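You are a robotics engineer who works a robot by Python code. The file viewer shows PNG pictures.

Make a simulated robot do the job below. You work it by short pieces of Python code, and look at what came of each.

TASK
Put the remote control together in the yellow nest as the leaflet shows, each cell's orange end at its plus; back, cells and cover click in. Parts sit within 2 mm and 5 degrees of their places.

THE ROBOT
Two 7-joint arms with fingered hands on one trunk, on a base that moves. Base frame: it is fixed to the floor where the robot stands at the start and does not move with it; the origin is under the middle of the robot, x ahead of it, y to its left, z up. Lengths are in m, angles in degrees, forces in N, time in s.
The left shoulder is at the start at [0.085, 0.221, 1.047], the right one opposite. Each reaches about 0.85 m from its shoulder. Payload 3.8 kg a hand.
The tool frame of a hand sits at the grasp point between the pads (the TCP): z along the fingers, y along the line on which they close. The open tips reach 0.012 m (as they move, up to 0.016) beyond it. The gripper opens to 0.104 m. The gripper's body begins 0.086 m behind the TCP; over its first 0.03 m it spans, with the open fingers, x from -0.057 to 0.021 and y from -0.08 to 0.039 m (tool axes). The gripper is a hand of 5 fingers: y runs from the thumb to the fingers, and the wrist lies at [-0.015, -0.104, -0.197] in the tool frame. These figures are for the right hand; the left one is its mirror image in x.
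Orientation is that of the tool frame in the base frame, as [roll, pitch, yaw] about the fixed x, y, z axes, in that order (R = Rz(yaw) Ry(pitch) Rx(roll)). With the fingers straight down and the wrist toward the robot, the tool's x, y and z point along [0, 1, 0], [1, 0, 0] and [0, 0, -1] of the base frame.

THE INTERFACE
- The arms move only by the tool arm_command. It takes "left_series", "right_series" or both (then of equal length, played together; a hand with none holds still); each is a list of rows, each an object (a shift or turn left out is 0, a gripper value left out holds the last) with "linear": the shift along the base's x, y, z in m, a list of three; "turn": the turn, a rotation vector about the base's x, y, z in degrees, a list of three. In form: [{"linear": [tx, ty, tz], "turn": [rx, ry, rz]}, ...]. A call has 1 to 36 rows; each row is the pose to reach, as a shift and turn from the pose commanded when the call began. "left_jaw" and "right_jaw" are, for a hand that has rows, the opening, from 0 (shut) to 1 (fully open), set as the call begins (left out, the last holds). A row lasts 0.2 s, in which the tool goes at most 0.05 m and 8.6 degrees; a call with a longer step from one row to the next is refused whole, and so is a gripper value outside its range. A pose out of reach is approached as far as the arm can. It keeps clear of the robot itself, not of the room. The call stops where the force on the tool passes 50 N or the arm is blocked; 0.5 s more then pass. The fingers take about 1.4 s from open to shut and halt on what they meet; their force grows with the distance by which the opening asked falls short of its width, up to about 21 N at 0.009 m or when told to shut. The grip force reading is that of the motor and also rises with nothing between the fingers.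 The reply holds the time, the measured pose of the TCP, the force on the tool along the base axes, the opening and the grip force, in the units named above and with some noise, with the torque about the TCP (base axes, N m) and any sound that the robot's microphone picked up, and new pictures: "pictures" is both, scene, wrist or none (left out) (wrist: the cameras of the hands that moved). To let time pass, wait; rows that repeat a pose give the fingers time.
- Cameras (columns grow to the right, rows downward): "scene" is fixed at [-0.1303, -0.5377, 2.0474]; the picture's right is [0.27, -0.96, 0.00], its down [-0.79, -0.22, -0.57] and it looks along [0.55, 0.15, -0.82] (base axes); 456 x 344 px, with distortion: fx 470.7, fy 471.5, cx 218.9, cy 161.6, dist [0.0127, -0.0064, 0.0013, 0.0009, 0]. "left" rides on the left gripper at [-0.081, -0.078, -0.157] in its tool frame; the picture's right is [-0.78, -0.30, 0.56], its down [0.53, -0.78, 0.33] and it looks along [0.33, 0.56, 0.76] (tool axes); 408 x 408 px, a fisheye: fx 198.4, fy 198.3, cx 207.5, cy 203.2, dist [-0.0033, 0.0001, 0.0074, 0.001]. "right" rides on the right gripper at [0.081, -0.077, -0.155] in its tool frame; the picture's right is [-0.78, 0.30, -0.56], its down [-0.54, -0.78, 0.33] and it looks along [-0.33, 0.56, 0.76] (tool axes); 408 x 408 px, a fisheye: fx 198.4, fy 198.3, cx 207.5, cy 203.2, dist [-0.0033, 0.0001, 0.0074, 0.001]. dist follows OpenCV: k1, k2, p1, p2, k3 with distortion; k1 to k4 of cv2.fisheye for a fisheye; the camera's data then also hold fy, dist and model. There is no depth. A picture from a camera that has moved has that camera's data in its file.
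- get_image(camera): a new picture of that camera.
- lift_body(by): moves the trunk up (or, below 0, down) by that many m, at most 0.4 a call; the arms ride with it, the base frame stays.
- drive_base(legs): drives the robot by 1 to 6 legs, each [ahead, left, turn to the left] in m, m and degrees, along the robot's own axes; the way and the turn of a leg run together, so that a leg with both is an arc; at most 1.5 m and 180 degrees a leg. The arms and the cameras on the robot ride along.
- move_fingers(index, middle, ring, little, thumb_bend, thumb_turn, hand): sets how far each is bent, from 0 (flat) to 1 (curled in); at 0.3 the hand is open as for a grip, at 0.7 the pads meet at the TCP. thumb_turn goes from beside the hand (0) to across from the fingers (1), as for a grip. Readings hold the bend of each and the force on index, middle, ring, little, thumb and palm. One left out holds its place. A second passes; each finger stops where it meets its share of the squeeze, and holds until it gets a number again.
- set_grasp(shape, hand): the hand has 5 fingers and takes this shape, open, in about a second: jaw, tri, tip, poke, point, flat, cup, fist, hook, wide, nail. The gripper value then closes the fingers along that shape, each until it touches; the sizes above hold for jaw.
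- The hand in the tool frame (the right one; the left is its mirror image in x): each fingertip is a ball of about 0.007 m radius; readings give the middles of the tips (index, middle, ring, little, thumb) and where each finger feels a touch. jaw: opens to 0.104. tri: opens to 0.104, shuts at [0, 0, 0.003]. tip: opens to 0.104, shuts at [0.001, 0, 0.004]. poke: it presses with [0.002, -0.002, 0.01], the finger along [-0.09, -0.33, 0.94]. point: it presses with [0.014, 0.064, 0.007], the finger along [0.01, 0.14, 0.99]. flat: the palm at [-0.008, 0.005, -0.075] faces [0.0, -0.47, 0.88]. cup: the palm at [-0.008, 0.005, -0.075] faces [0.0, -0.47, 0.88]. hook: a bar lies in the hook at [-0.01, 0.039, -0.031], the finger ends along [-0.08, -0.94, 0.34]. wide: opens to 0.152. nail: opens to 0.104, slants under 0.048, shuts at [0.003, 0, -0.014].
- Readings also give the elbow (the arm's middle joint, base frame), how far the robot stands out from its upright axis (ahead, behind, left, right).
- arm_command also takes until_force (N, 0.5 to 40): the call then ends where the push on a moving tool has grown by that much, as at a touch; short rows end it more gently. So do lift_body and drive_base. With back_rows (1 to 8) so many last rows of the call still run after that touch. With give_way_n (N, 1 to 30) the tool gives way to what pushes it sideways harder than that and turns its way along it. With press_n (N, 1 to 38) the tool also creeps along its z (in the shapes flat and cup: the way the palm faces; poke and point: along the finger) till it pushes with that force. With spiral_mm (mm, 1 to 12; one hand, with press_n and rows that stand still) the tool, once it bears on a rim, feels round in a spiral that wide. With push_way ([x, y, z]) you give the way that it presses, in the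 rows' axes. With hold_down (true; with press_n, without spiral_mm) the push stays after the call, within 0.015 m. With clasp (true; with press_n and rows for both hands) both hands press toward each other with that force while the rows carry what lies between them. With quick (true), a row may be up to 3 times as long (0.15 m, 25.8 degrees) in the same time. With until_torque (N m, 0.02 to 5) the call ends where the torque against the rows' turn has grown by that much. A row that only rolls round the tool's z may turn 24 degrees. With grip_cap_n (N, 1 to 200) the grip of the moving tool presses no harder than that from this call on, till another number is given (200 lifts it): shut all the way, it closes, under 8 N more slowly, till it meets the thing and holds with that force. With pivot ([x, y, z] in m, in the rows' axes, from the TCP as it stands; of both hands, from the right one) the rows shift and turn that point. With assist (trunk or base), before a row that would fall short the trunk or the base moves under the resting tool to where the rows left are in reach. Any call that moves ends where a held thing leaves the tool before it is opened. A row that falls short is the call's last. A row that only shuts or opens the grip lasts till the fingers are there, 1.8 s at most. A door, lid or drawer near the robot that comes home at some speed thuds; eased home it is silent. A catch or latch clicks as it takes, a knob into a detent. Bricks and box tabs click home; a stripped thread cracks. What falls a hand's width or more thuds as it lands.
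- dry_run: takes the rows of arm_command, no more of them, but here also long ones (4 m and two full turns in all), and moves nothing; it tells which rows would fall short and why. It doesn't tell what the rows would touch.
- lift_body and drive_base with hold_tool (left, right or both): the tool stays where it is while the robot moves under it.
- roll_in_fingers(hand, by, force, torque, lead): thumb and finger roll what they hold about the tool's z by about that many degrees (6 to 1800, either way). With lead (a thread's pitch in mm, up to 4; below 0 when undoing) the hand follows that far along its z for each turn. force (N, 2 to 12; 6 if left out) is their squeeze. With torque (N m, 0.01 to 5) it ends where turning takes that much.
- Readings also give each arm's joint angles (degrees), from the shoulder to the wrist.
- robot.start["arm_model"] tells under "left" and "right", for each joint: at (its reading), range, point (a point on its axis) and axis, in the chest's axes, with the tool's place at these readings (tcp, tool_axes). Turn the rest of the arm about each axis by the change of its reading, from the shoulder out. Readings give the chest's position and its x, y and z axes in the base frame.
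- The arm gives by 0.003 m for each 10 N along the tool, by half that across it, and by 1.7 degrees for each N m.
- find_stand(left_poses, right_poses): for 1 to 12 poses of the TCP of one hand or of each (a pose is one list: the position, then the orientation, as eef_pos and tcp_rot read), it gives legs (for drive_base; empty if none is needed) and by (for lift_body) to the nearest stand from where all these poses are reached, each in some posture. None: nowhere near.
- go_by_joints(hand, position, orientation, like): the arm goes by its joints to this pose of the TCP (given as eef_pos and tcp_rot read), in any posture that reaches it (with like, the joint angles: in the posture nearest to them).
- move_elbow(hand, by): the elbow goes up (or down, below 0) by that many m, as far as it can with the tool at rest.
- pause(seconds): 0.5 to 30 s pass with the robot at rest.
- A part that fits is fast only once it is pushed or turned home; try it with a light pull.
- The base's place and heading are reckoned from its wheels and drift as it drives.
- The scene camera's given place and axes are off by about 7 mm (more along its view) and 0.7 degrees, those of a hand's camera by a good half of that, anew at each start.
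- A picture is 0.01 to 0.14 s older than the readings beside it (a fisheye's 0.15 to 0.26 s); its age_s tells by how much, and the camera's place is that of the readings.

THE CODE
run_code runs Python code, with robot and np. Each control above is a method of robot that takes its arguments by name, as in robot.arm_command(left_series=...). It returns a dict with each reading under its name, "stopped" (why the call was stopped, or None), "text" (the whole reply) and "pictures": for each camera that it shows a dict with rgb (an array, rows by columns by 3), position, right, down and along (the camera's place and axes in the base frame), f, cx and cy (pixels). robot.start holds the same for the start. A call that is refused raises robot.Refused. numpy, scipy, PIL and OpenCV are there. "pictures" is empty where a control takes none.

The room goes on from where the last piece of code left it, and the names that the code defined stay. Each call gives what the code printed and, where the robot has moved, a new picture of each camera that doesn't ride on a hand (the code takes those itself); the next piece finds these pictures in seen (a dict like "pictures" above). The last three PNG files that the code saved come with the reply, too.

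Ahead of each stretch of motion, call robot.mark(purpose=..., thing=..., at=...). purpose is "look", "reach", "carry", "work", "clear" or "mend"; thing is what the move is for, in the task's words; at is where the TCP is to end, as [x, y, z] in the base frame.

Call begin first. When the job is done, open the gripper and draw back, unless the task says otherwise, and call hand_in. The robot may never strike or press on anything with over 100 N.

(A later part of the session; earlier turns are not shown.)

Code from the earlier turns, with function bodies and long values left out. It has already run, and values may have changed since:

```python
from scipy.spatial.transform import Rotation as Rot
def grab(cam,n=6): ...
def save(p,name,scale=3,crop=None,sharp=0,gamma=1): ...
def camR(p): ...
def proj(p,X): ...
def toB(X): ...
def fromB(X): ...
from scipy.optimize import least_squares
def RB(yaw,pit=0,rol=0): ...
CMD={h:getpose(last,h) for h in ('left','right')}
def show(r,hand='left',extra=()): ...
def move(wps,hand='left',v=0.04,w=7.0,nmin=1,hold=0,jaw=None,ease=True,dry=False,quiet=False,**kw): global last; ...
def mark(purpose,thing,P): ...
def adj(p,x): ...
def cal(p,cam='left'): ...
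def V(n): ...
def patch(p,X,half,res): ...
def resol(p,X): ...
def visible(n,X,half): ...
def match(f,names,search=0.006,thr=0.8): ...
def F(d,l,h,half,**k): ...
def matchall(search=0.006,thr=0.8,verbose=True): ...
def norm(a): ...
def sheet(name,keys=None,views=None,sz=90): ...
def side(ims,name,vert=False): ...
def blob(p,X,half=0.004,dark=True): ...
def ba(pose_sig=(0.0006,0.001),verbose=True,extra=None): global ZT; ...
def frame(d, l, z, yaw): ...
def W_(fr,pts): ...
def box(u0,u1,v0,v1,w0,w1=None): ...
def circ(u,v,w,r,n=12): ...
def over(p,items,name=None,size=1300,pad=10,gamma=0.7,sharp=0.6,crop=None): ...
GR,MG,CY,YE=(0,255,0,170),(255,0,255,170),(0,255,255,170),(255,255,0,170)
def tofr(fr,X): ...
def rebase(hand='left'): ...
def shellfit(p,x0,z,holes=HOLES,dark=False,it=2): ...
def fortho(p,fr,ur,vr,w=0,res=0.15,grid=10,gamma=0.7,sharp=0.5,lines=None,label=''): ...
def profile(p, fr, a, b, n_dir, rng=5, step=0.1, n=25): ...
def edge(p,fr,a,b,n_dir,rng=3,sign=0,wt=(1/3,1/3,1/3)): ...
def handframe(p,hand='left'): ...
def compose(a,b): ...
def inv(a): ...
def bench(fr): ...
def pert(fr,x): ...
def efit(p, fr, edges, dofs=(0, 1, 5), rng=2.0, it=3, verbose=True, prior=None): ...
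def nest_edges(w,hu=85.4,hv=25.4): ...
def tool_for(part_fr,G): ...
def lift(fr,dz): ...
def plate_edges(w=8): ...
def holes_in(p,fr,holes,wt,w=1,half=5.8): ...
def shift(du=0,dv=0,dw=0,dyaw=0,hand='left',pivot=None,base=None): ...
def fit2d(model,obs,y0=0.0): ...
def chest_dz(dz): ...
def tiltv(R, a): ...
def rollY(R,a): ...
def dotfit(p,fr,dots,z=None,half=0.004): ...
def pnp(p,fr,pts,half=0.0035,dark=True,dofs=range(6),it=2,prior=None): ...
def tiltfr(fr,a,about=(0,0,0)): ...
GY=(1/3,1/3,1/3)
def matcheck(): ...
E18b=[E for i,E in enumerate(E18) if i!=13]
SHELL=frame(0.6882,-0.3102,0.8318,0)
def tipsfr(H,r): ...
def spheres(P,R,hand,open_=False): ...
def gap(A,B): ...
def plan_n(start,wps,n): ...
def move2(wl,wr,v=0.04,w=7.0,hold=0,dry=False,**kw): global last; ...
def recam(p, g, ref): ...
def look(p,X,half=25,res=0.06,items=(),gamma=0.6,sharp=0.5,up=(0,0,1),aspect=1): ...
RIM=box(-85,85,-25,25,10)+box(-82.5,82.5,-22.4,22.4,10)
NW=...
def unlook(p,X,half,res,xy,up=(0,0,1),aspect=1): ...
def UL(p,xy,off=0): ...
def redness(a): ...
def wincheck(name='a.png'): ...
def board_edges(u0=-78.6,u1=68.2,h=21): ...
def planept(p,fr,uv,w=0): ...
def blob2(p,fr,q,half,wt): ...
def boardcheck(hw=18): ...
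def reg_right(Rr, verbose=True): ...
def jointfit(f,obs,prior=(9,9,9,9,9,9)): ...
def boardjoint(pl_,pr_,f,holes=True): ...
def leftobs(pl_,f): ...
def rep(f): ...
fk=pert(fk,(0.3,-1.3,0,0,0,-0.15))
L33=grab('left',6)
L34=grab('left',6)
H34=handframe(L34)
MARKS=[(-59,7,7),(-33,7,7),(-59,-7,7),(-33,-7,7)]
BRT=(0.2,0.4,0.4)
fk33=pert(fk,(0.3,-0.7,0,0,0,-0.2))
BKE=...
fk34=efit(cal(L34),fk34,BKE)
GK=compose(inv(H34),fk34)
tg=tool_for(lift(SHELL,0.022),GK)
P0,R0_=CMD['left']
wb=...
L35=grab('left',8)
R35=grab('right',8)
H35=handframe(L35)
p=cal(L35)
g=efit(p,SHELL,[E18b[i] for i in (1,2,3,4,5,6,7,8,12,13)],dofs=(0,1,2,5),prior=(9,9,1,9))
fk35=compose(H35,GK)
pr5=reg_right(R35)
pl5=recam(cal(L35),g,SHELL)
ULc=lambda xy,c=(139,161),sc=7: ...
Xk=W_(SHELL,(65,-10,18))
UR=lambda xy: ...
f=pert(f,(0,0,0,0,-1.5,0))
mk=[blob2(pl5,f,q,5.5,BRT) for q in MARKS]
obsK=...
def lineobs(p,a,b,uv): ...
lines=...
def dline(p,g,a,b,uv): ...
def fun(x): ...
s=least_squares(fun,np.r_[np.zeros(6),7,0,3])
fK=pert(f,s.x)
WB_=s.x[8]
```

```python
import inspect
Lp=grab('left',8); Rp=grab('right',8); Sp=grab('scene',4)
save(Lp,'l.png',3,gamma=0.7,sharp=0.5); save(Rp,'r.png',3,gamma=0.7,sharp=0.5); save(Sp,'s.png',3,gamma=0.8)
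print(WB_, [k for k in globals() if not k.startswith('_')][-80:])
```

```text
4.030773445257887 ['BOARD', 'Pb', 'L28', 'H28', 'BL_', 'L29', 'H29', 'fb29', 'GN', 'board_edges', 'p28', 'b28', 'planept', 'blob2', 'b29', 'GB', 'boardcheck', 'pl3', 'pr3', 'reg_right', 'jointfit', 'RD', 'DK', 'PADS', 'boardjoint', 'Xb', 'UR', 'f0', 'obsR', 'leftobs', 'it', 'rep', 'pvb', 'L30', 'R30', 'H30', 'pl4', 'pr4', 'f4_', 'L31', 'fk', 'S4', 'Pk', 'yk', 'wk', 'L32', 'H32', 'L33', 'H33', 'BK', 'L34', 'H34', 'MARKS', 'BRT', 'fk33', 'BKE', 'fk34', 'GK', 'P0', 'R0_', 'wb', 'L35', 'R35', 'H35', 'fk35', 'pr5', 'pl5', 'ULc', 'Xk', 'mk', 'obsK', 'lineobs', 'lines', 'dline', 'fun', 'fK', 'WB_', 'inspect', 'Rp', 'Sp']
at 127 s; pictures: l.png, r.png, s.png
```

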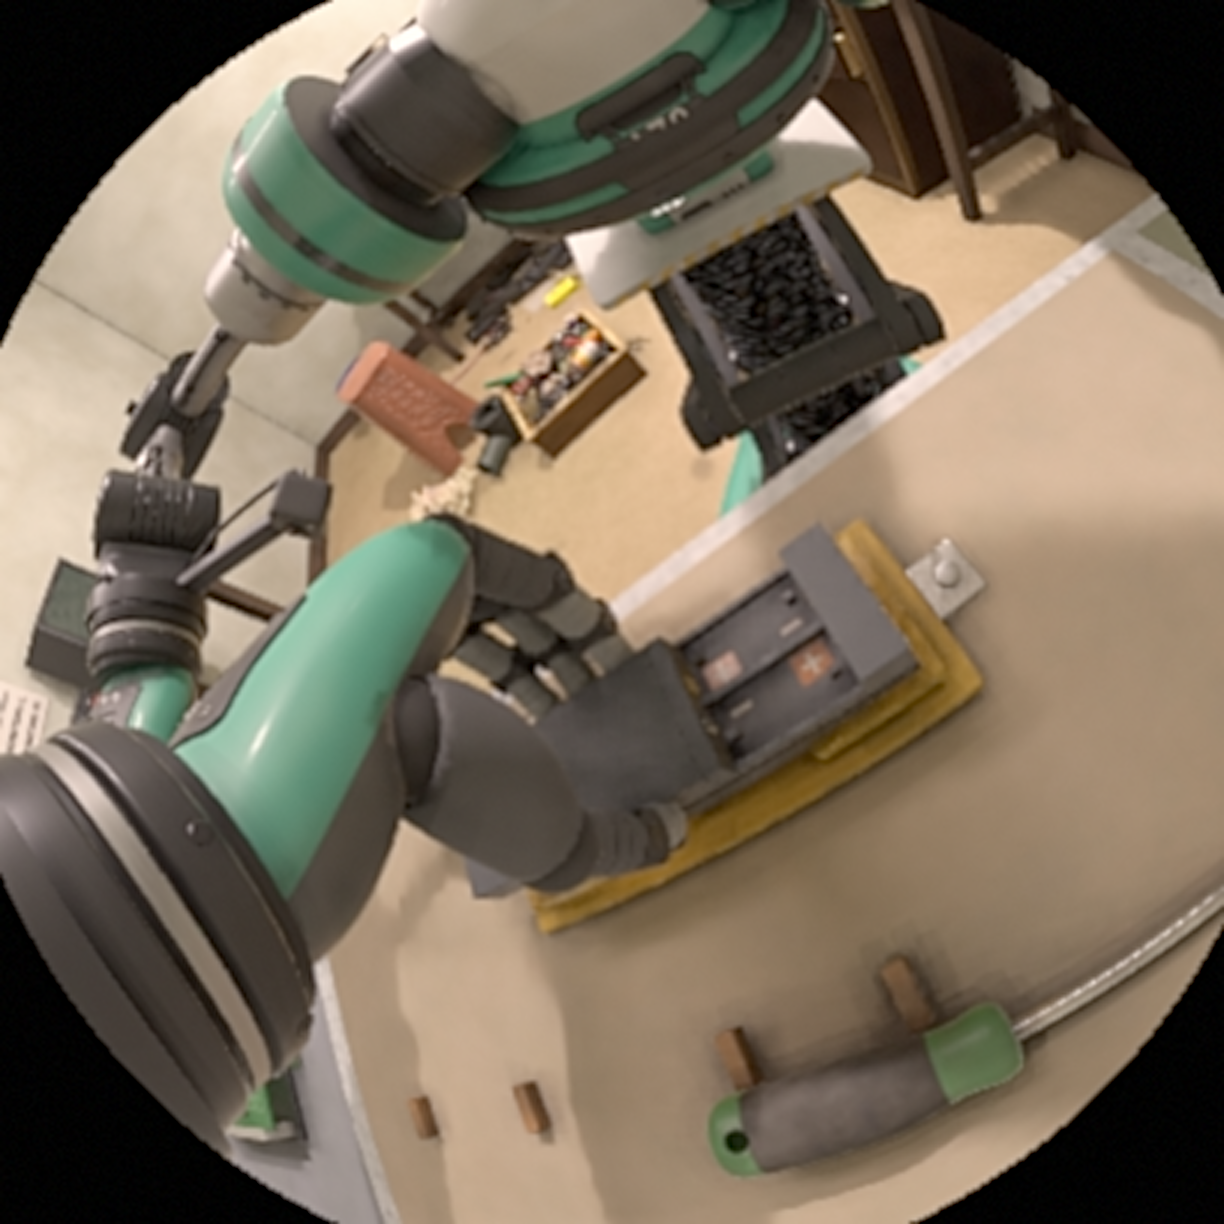

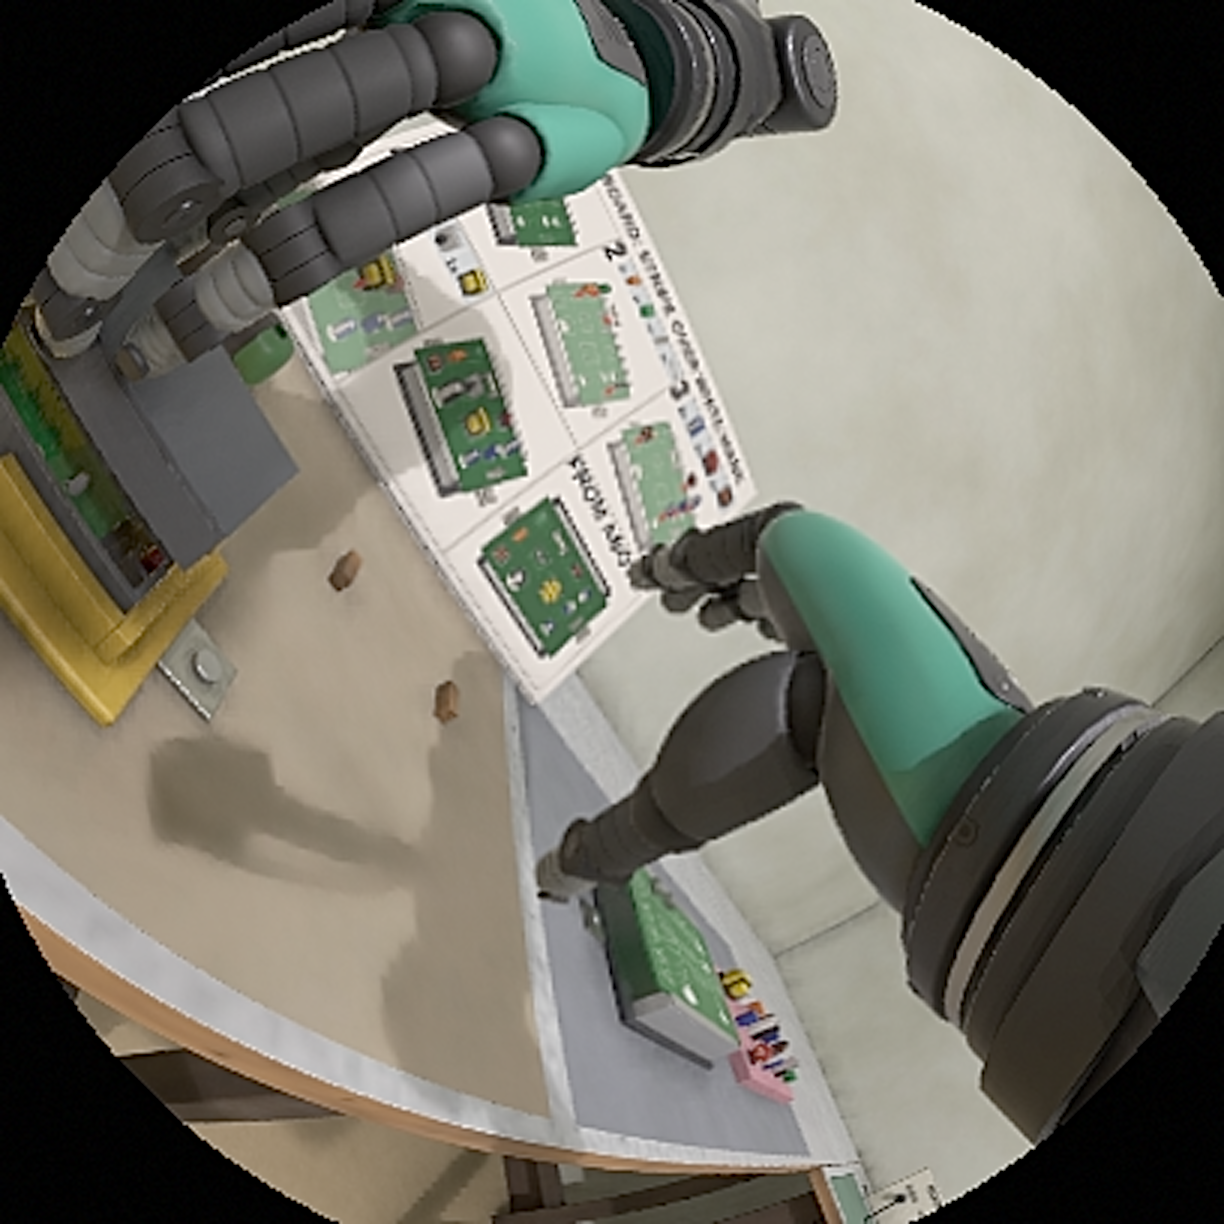

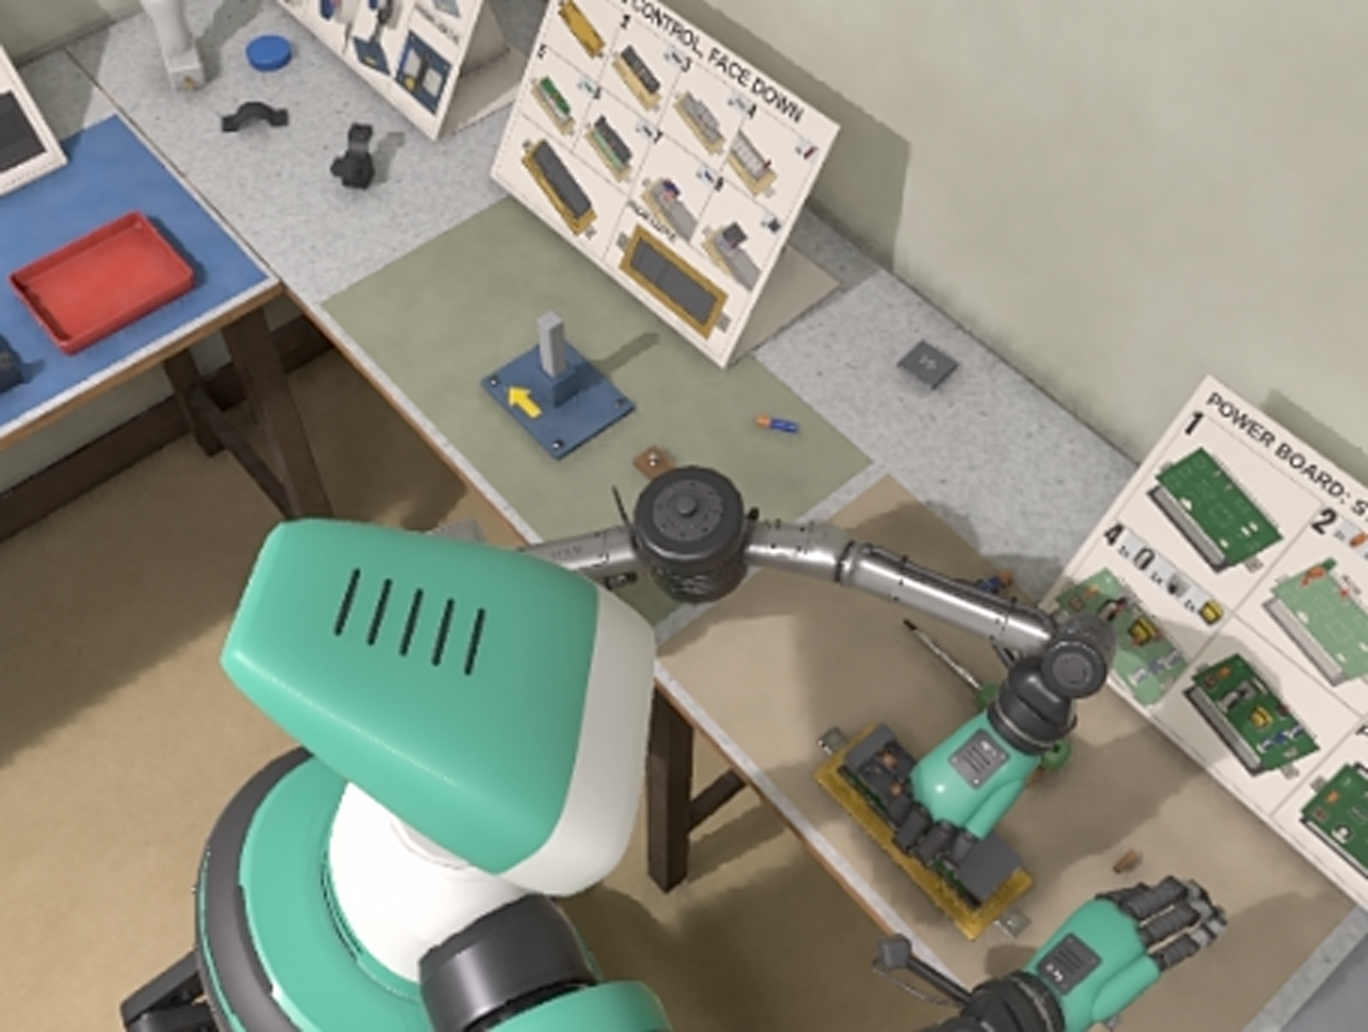

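```python
def rel(fr,ref=SHELL):
    T_=compose(inv(ref),fr); return np.r_[T_[0]*1000,np.degrees(Rot.from_matrix(T_[1]).as_rotvec())].round(2)
print(rel(fK))
BW=box(-85,85,-25,25,WB_,17.5)
G_=(0,255,0,200); R_=(255,0,0,200)
over(pl5,[(fK,BW,G_),(SHELL,box(-85,85,-25,25,10),R_)],'a.png',pad=20)
over(pr5,[(fK,box(25,85,-25,25,WB_,17.5),G_),(SHELL,box(25,85,-25,25,10),R_)],'b.png',pad=20)
print(toB(CMD['left'][0]), toB(handframe(Lp)[0]), toB(H35[0]))
```

```text
[ 2.11  1.81 21.51 -1.65 -0.92 -1.04]
[ 0.6851 -0.3142  0.8711] [ 0.6866 -0.315   0.8703] [ 0.6866 -0.315   0.8703]
at 127 s; pictures: a.png, b.png
```

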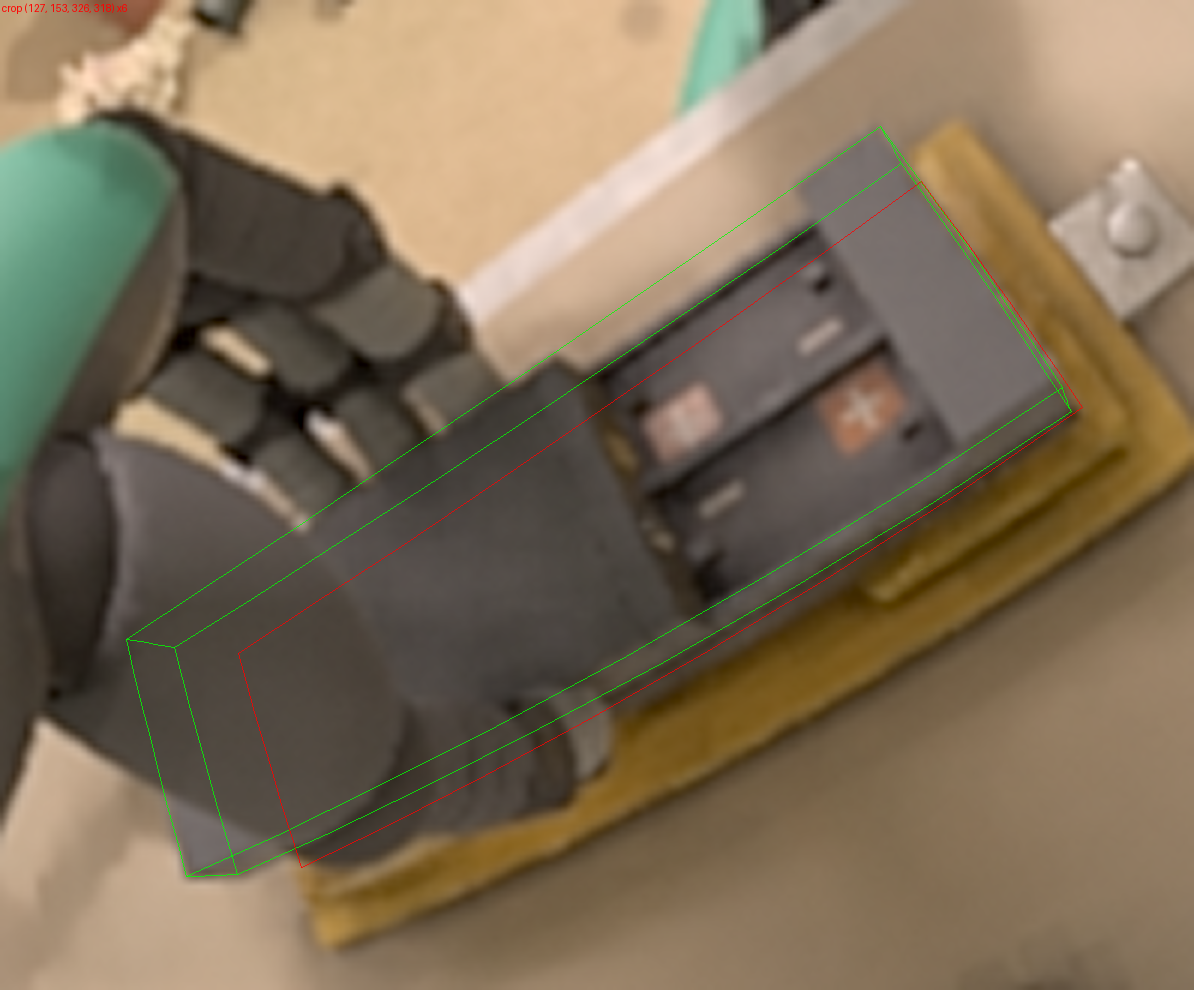

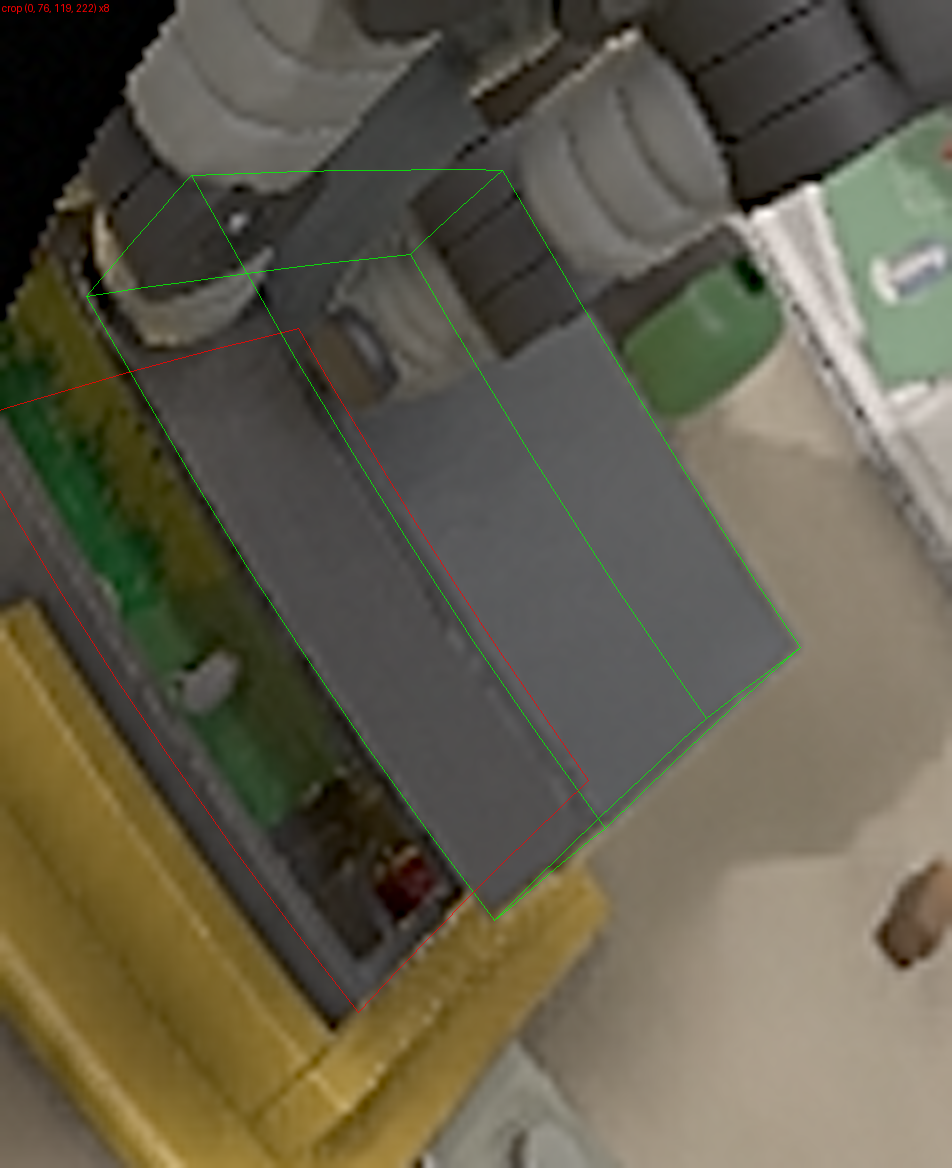

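```python
tgtK=pert(SHELL,(0,0,12.5,-0.4,-0.1,0))
T_=compose(tgtK,inv(fK)); tg=compose(T_,CMD['left'])
print(toB(tg[0]))
move([tg],dry=True)
mark('carry','back',tg[0])
r=move([tg],v=0.02,nmin=3,hold=1)
L36=grab('left',8); R36=grab('right',8); H36=handframe(L36)
pr6=reg_right(R36)
p=cal(L36)
E_=[E18b[i] for i in (1,2,3,4,5,6,7,8,12,13)]
g=efit(p,SHELL,E_,dofs=(0,1,2,5),prior=(3,3,1,1)); print(rel(g))
pl6=recam(p,g,SHELL)
# back in the registered frame, assuming it sits in the hand as before
camfr=lambda p:(np.array(p['position']),camR(p).T)
fK6=compose(camfr(pl6),compose(inv(camfr(pl5)),fK)); print('back',rel(fK6))
over(pl6,[(fK6,BW,G_),(SHELL,box(-85,85,-25,25,10),R_)],'a.png',pad=20)
over(pr6,[(fK6,box(25,85,-25,25,WB_,17.5),G_),(SHELL,box(25,85,-25,25,10),R_)],'b.png',pad=20)
```

```text
[ 0.683  -0.3124  0.8619]
1 every row is in reach
left fingertips at the last pose, as now bent (base frame): [[0.365, -0.629, 0.856], [0.354, -0.643, 0.856], [0.345, -0.656, 0.86], [0.338, -0.671, 0.871], [0.409, -0.668, 0.858]]
t 128.3 left B [ 0.6842 -0.3138  0.8601] rol/pit/yaw [ -0.9  -1.3 178. ] F [0.3, 0.3, -0.1] w 0.0399 gf 14.5 ff [7.3, 3.8, 2.5, 0.1, 13.9, 0.0] q [117.9, -6.1, -91.3, 49.4, 132.0, -105.7, -104.7] elb [ 0.6512 -0.0353  1.0334] stopped: None
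   >> left_touch: [[-0.0063, 0.0205, 0.0034], [0.0106, 0.0209, 0.0043], [0.0269, 0.0196, -0.0005], -, [-0.0008, -0.0296, 0.0022]]
   >> left joints allow a turn about the tool's z of: [20.0, -180.0]
right cam shift [ 1.1 -0.7 -0.8  0.7]
res [-0.18, 0.23, 1.89, 0.22, 0.14, -0.16, -0.13, -0.31, -0.2, -0.02] str [-2.9, 6.7, 6.1, -14.2, -15.4, -11.5, -10.7, -9.9, 5.5, -4.9]
[-1.43  0.6  -1.41  0.    0.   -0.2 ]
back [ 0.42 -1.27 13.9  -0.41 -0.31 -0.09]
at 128 s; pictures: scene, a.png, b.png
```

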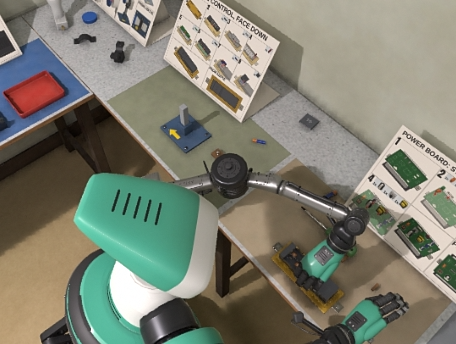

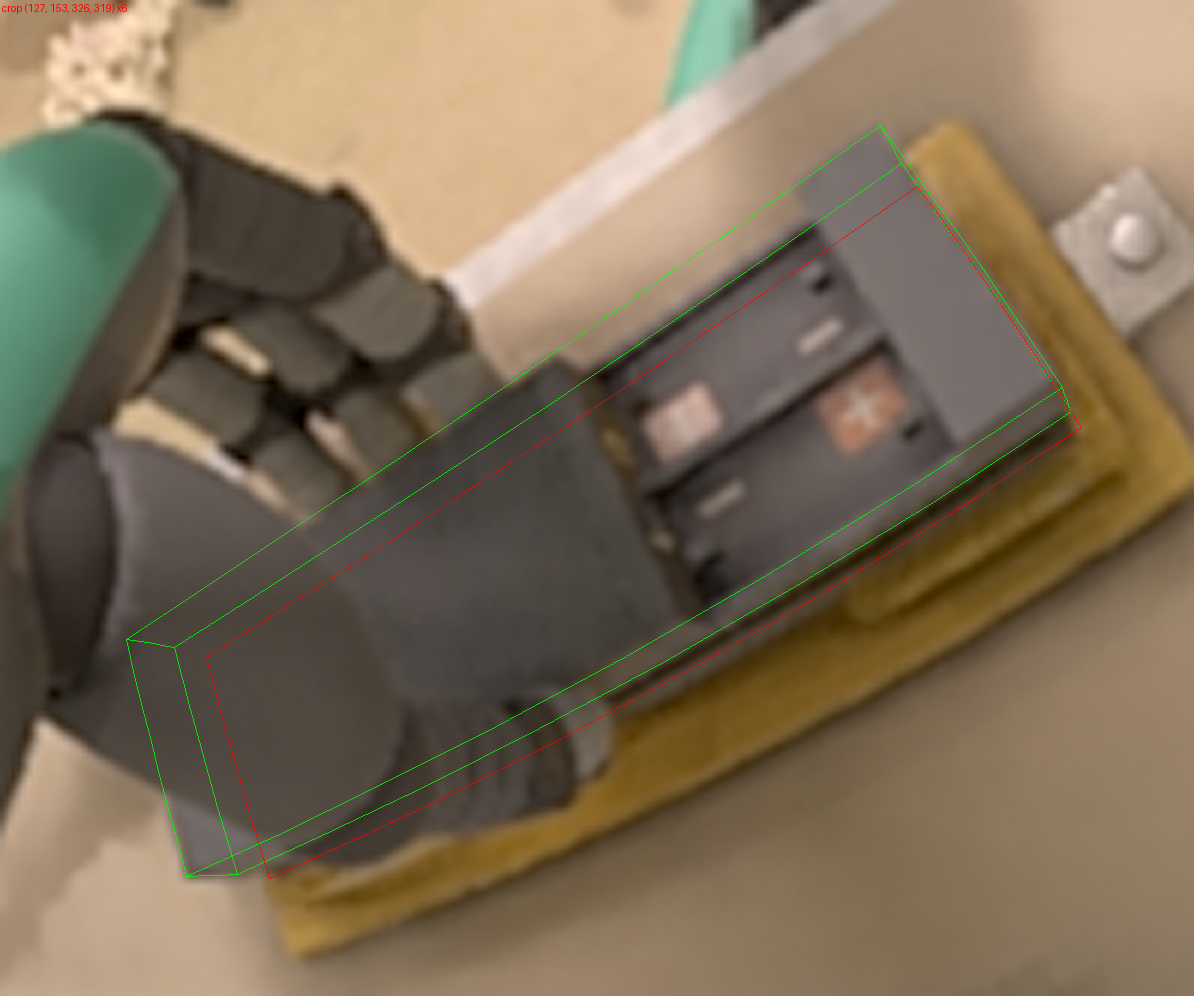

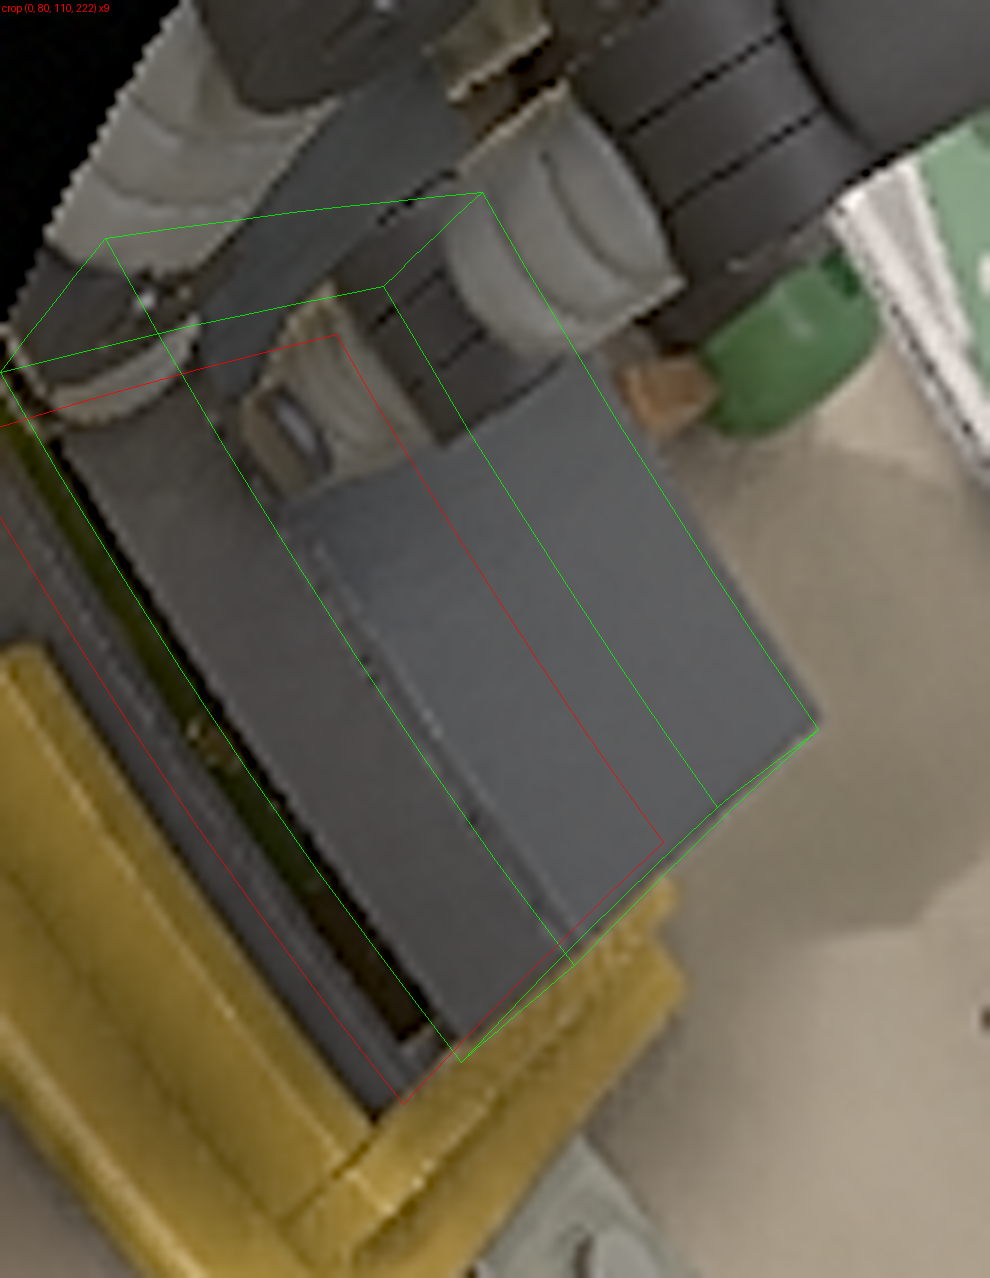

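```python
print('hand move',toB(H36[0])-toB(H35[0]))
fKh=compose(H36,compose(inv(H35),fK)); print('by hand motion',rel(fKh))
for LL in (L35,L36):
    print(rel(efit(cal(LL),SHELL,[E18b[i] for i in (1,2,4,5,6,7,8,12,13)],dofs=(0,1,5))))
print('pl5 vs cal',rel(compose(camfr(pl5),compose(inv(camfr(cal(L35))),SHELL))))
X=W_(SHELL,(80,-22,16))
I1=look(pr6,X,half=22,res=0.05,items=[(SHELL,box(25,85,-25,25,10),(255,0,0,120))],gamma=0.55)
I2=look(pr5,W_(SHELL,(80,-22,22)),half=22,res=0.05,items=[(SHELL,box(25,85,-25,25,10),(255,0,0,120))],gamma=0.55)
side([I1,I2],'a.png')
X2=W_(SHELL,(-80,22,16))
I1=look(pl6,X2,half=22,res=0.05,gamma=0.55); I2=look(pl6,W_(SHELL,(80,25,16)),half=22,res=0.05,gamma=0.55)
side([I1,I2],'b.png')
```

```text
hand move [-0.0036  0.0022 -0.0102]
by hand motion [-0.36 -1.47 11.4  -0.41 -0.31 -0.08]
res [-0.03, 0.14, 0.48, 0.76, -0.36, 0.02, 0.09, -0.34, 0.84] str [-4.6, 8.1, -13.7, -14.6, -11.0, -10.5, -10.3, 4.5, -5.4]
[-0.45  0.55  0.    0.    0.   -0.37]
res [-0.45, 0.38, -0.07, -0.04, -0.12, -0.08, -0.04, 0.06, -1.07] str [-2.9, 6.8, -14.3, -15.5, -11.5, -10.8, -10.0, 5.2, -4.7]
[-1.53  0.64  0.    0.    0.   -0.31]
pl5 vs cal [ 0.69 -0.83 -1.11 -0.    0.    0.21]
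at 128 s; pictures: a.png, b.png
```

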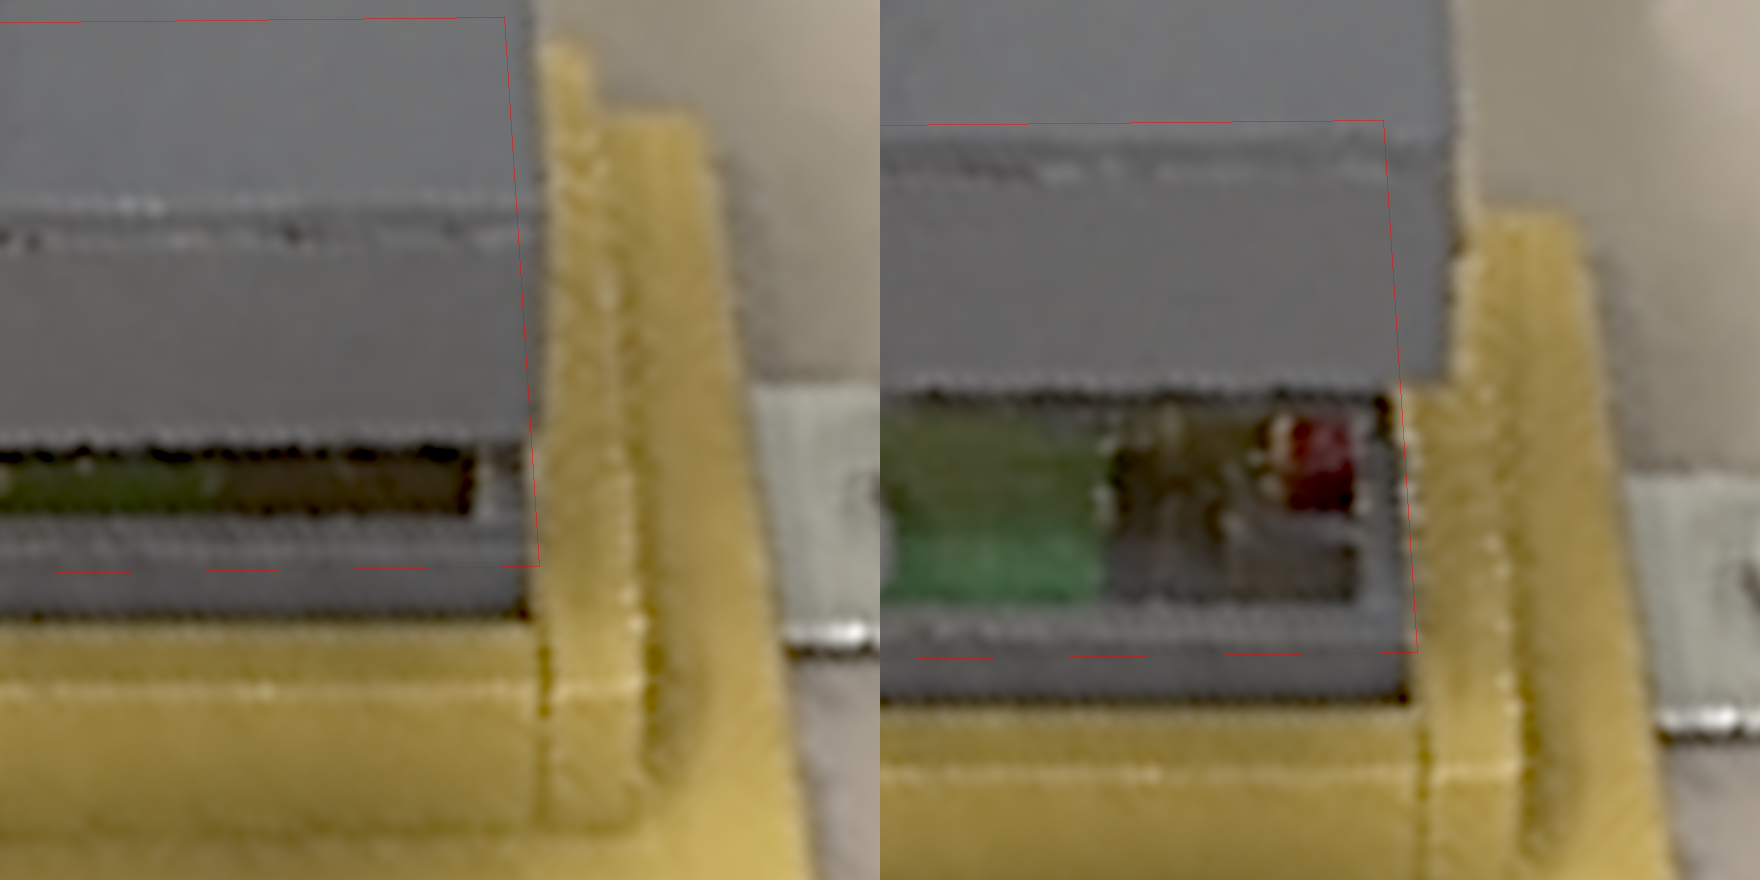

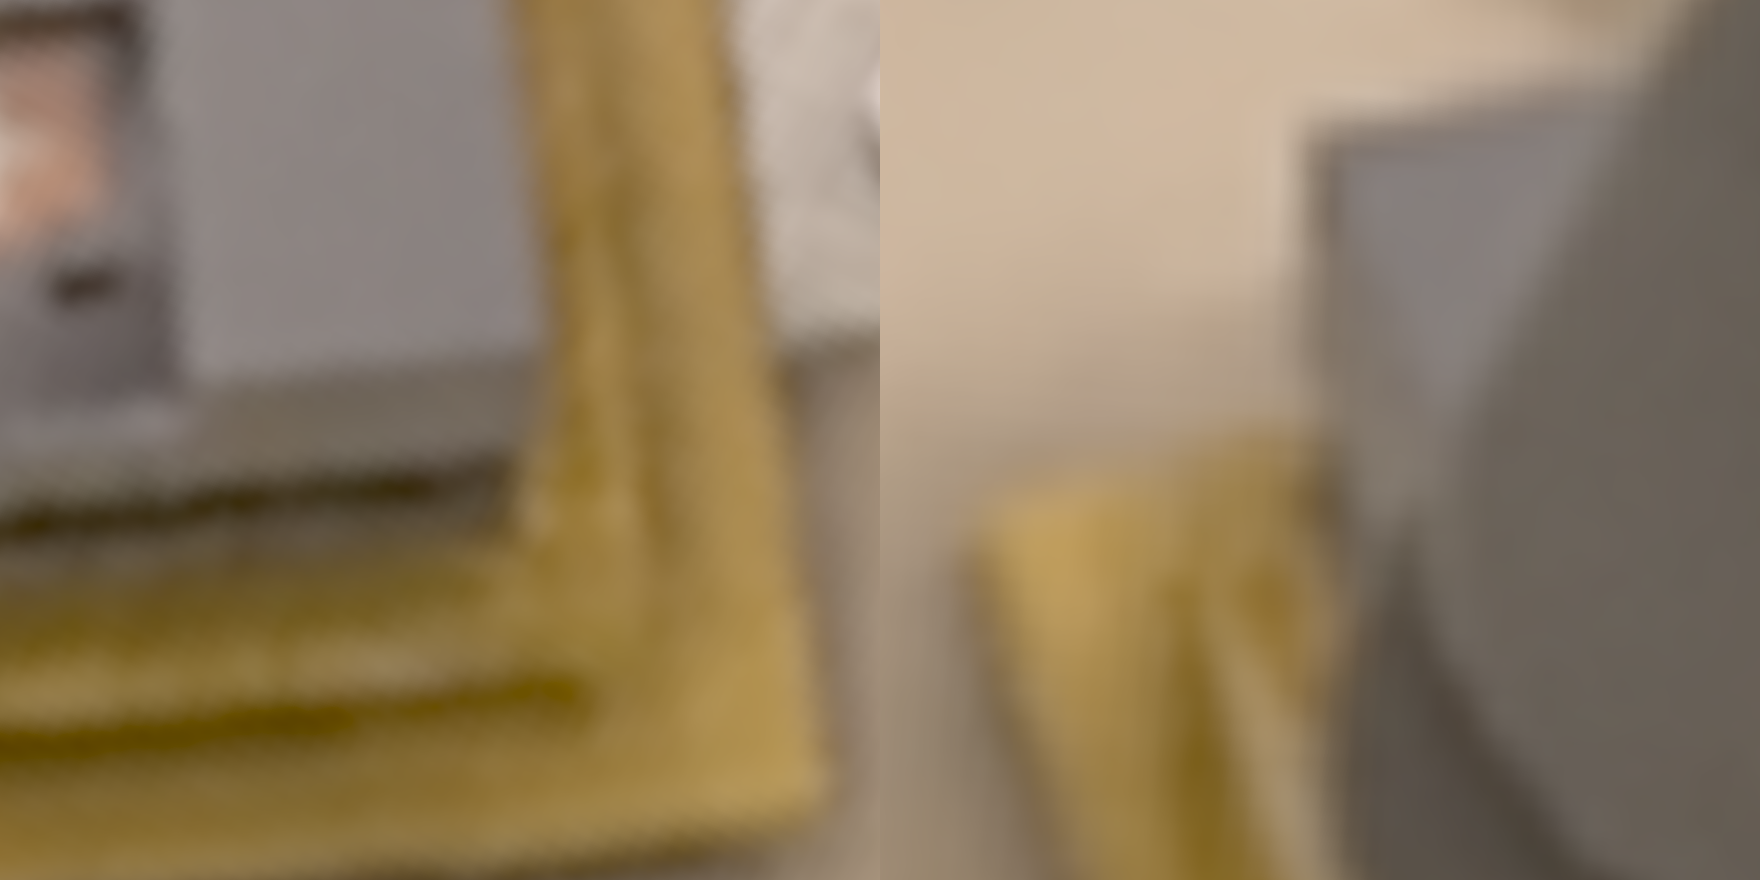

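```python
w1=shift(du=0,dv=1.0,dw=-2.5); w2=shift(du=0,dv=1.0,dw=-10.5)
mark('carry','back',w2[0])
r=move([w1,w2],v=0.0015,nmin=3,ease=False,until_force=2.5)
def backcheck():
    global Lq,Rq,plq,prq,fKq
    Lq=grab('left',8); Rq=grab('right',8)
    prq=reg_right(Rq); p=cal(Lq)
    g=efit(p,SHELL,[E18b[i] for i in (1,2,4,5,6,7,8,12,13)],dofs=(0,1,2,5),prior=(3,3,1,1))
    plq=recam(p,g,SHELL)
    fKq=compose(camfr(plq),compose(inv(camfr(pl5)),fK)); print('back if fixed in hand',rel(fKq),'hand',toB(handframe(Lq)[0]))
    I1=look(prq,W_(SHELL,(65,-22,14)),half=20,res=0.06,aspect=1.9,gamma=0.55)
    I2=look(plq,W_(SHELL,(-55,22,14)),half=20,res=0.06,aspect=1.9,gamma=0.55)
    side([I1,I2],'a.png',vert=True)
    over(plq,[(fKq,BW,G_)],'b.png',pad=20,size=1000)
backcheck()
```

```text
t 130.0 left B [ 0.6841 -0.3131  0.8565] rol/pit/yaw [ -0.8  -1.  177.9] F [-1.0, 0.1, 1.3] w 0.0399 gf 13.9 ff [7.3, 4.1, 2.8, 0.0, 13.8, 0.0] q [117.5, -6.4, -91.3, 49.0, 131.6, -105.7, -105.0] elb [ 0.6497 -0.0374  1.0331] stopped: stopped in row 6 (left hand): the force on the tool changed by as much as was asked; the commanded pose now lies on the row's line, as far along as the tool got
   >> left_touch: [[-0.0067, 0.0215, 0.0046], [0.0108, 0.0202, 0.004], [0.0266, 0.0194, 0.0001], -, [-0.0003, -0.0295, 0.0027]]
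   >> left joints allow a turn about the tool's z of: [20.0, -180.0]
   >> stopped in row 6 (left hand): the force on the tool changed by as much as was asked; the commanded pose now lies on the row's line, as far along as the tool got
right cam shift [ 0.9 -0.7 -0.8  0.5]
res [-0.01, 0.67, -0.01, 0.31, -0.32, -0.09, 0.03, -0.54, -0.06] str [-1.6, 7.4, -13.6, -15.3, -11.6, -10.9, -10.9, 3.2, -5.0]
back if fixed in hand [ 0.31 -0.11  9.14 -0.41 -0.24  0.02] hand [ 0.6844 -0.3128  0.8564]
at 130 s; pictures: scene, a.png, b.png
```

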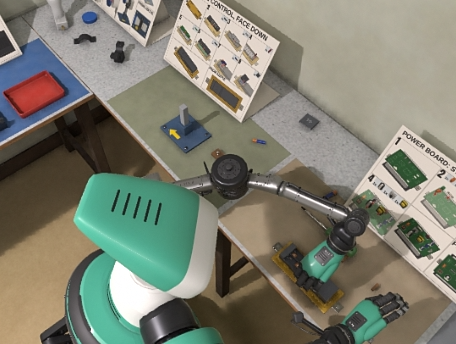

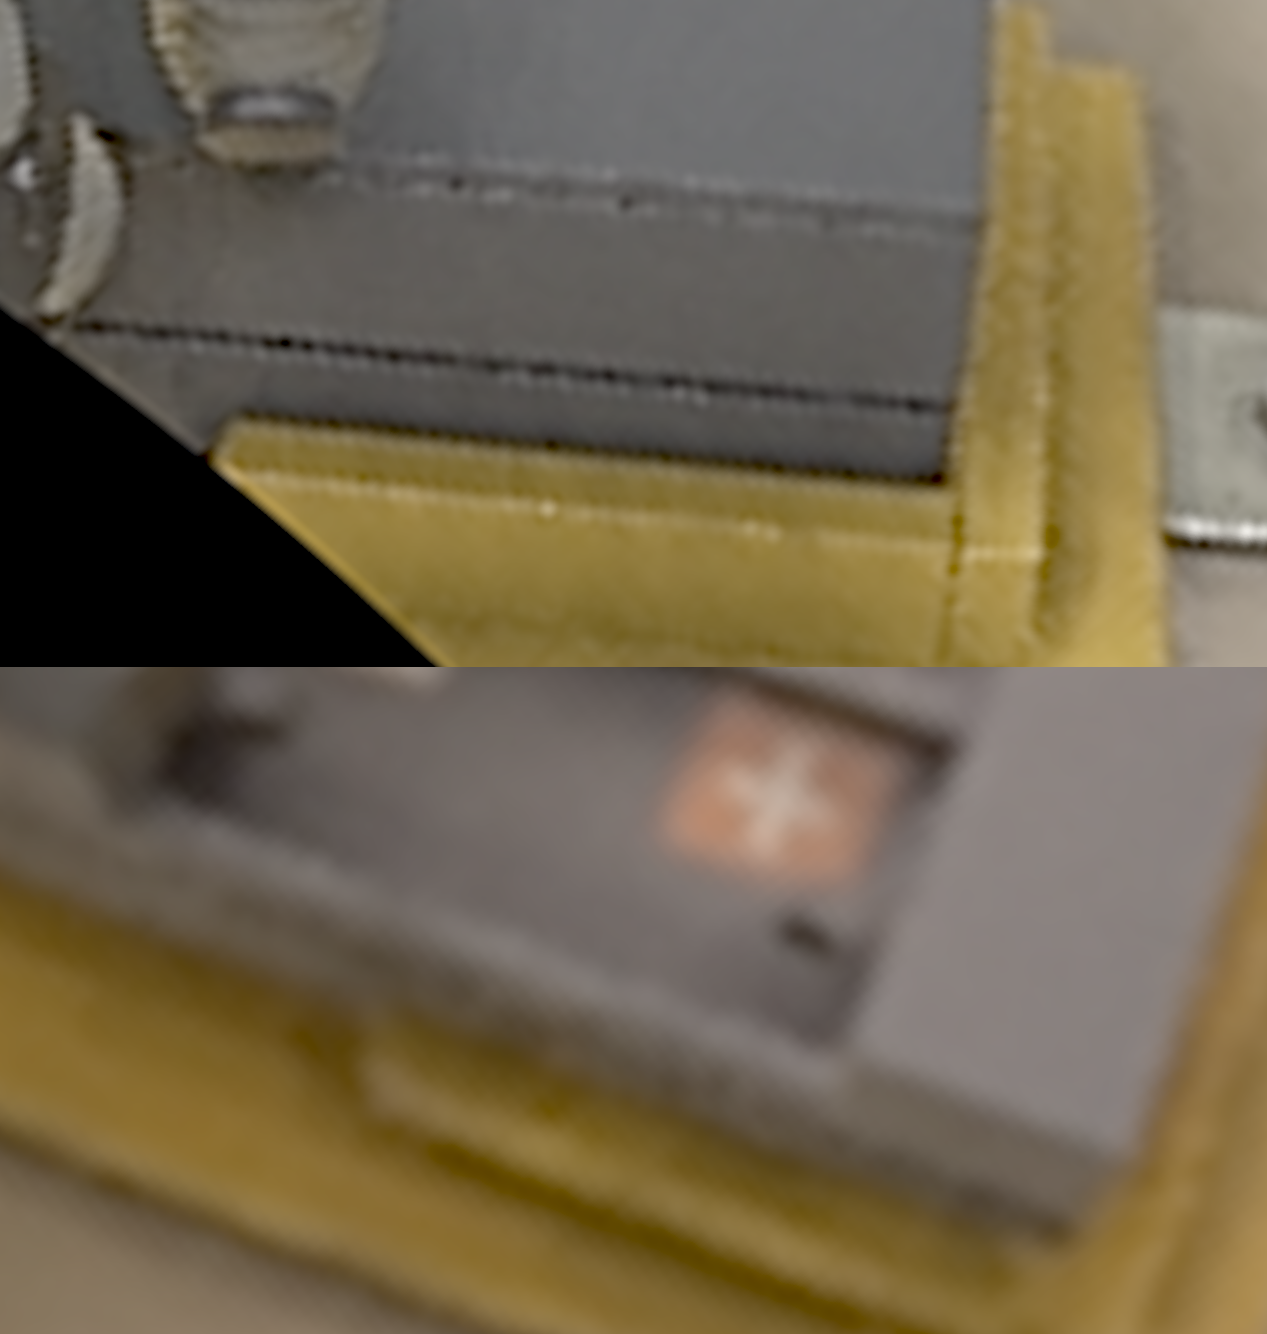

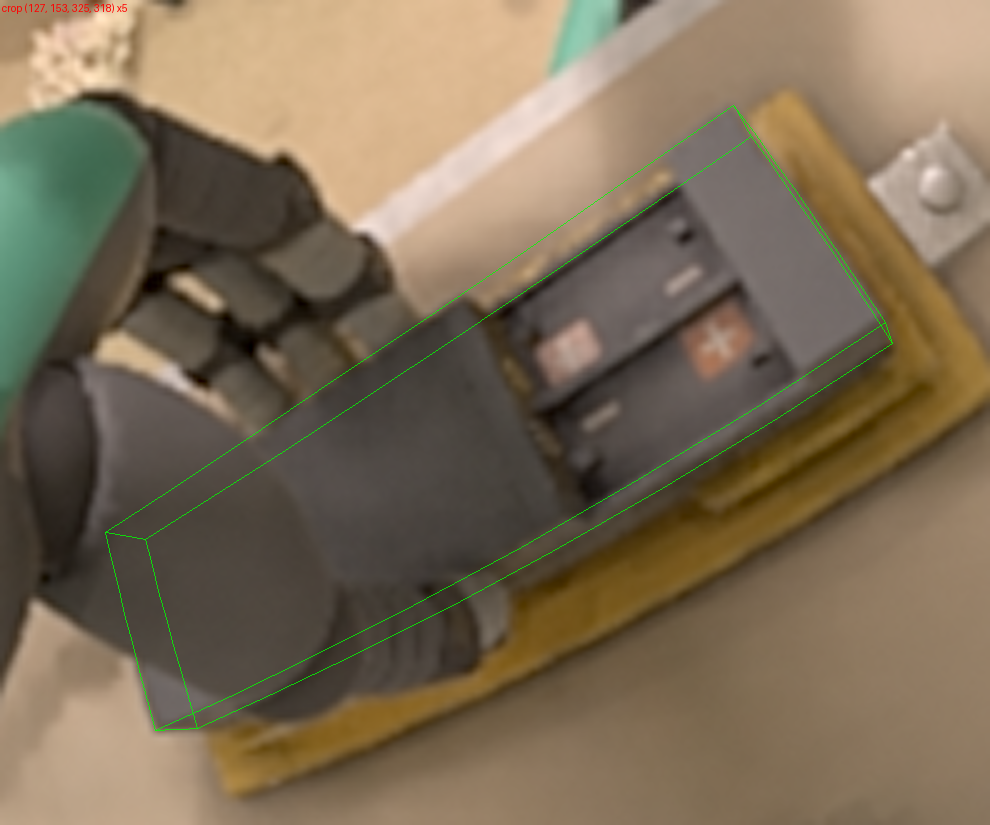

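```python
rebase()
mark('work','back',shift(dw=-3)[0])
r=robot.arm_command(left_series=[{}]*7,left_jaw=0.0,grip_cap_n=21,press_n=14)
show(r); rebase()
backcheck()
```

```text
t 131.7 left B [ 0.683  -0.3138  0.8539] rol/pit/yaw [ -0.6  -1.1 178. ] F [0.7, -0.4, 13.8] w 0.0388 gf 20.9 ff [11.3, 6.8, 2.8, 0.0, 21.5, 0.0] q [117.0, -6.1, -91.1, 49.2, 131.2, -105.5, -105.1] elb [ 0.6501 -0.0365  1.0308] stopped: None
   >> left_touch: [[-0.0062, 0.02, 0.0041], [0.0113, 0.02, 0.0042], [0.0267, 0.0186, 0.0], -, [0.0, -0.0302, 0.0025]]
   >> left joints allow a turn about the tool's z of: [20.0, -190.0]
   >> heard: snap
right cam shift [ 0.4 -0.8 -0.6  0.3]
res [-0.13, 0.59, 0.08, 0.25, -0.42, -0.05, 0.02, -0.22, -0.03] str [-1.2, 7.1, -14.3, -15.1, -11.8, -10.6, -10.5, 3.5, -4.3]
back if fixed in hand [-0.52 -0.77  6.83 -0.57 -0.49 -0.03] hand [ 0.6836 -0.3129  0.8544]
at 132 s; pictures: scene, a.png, b.png
```

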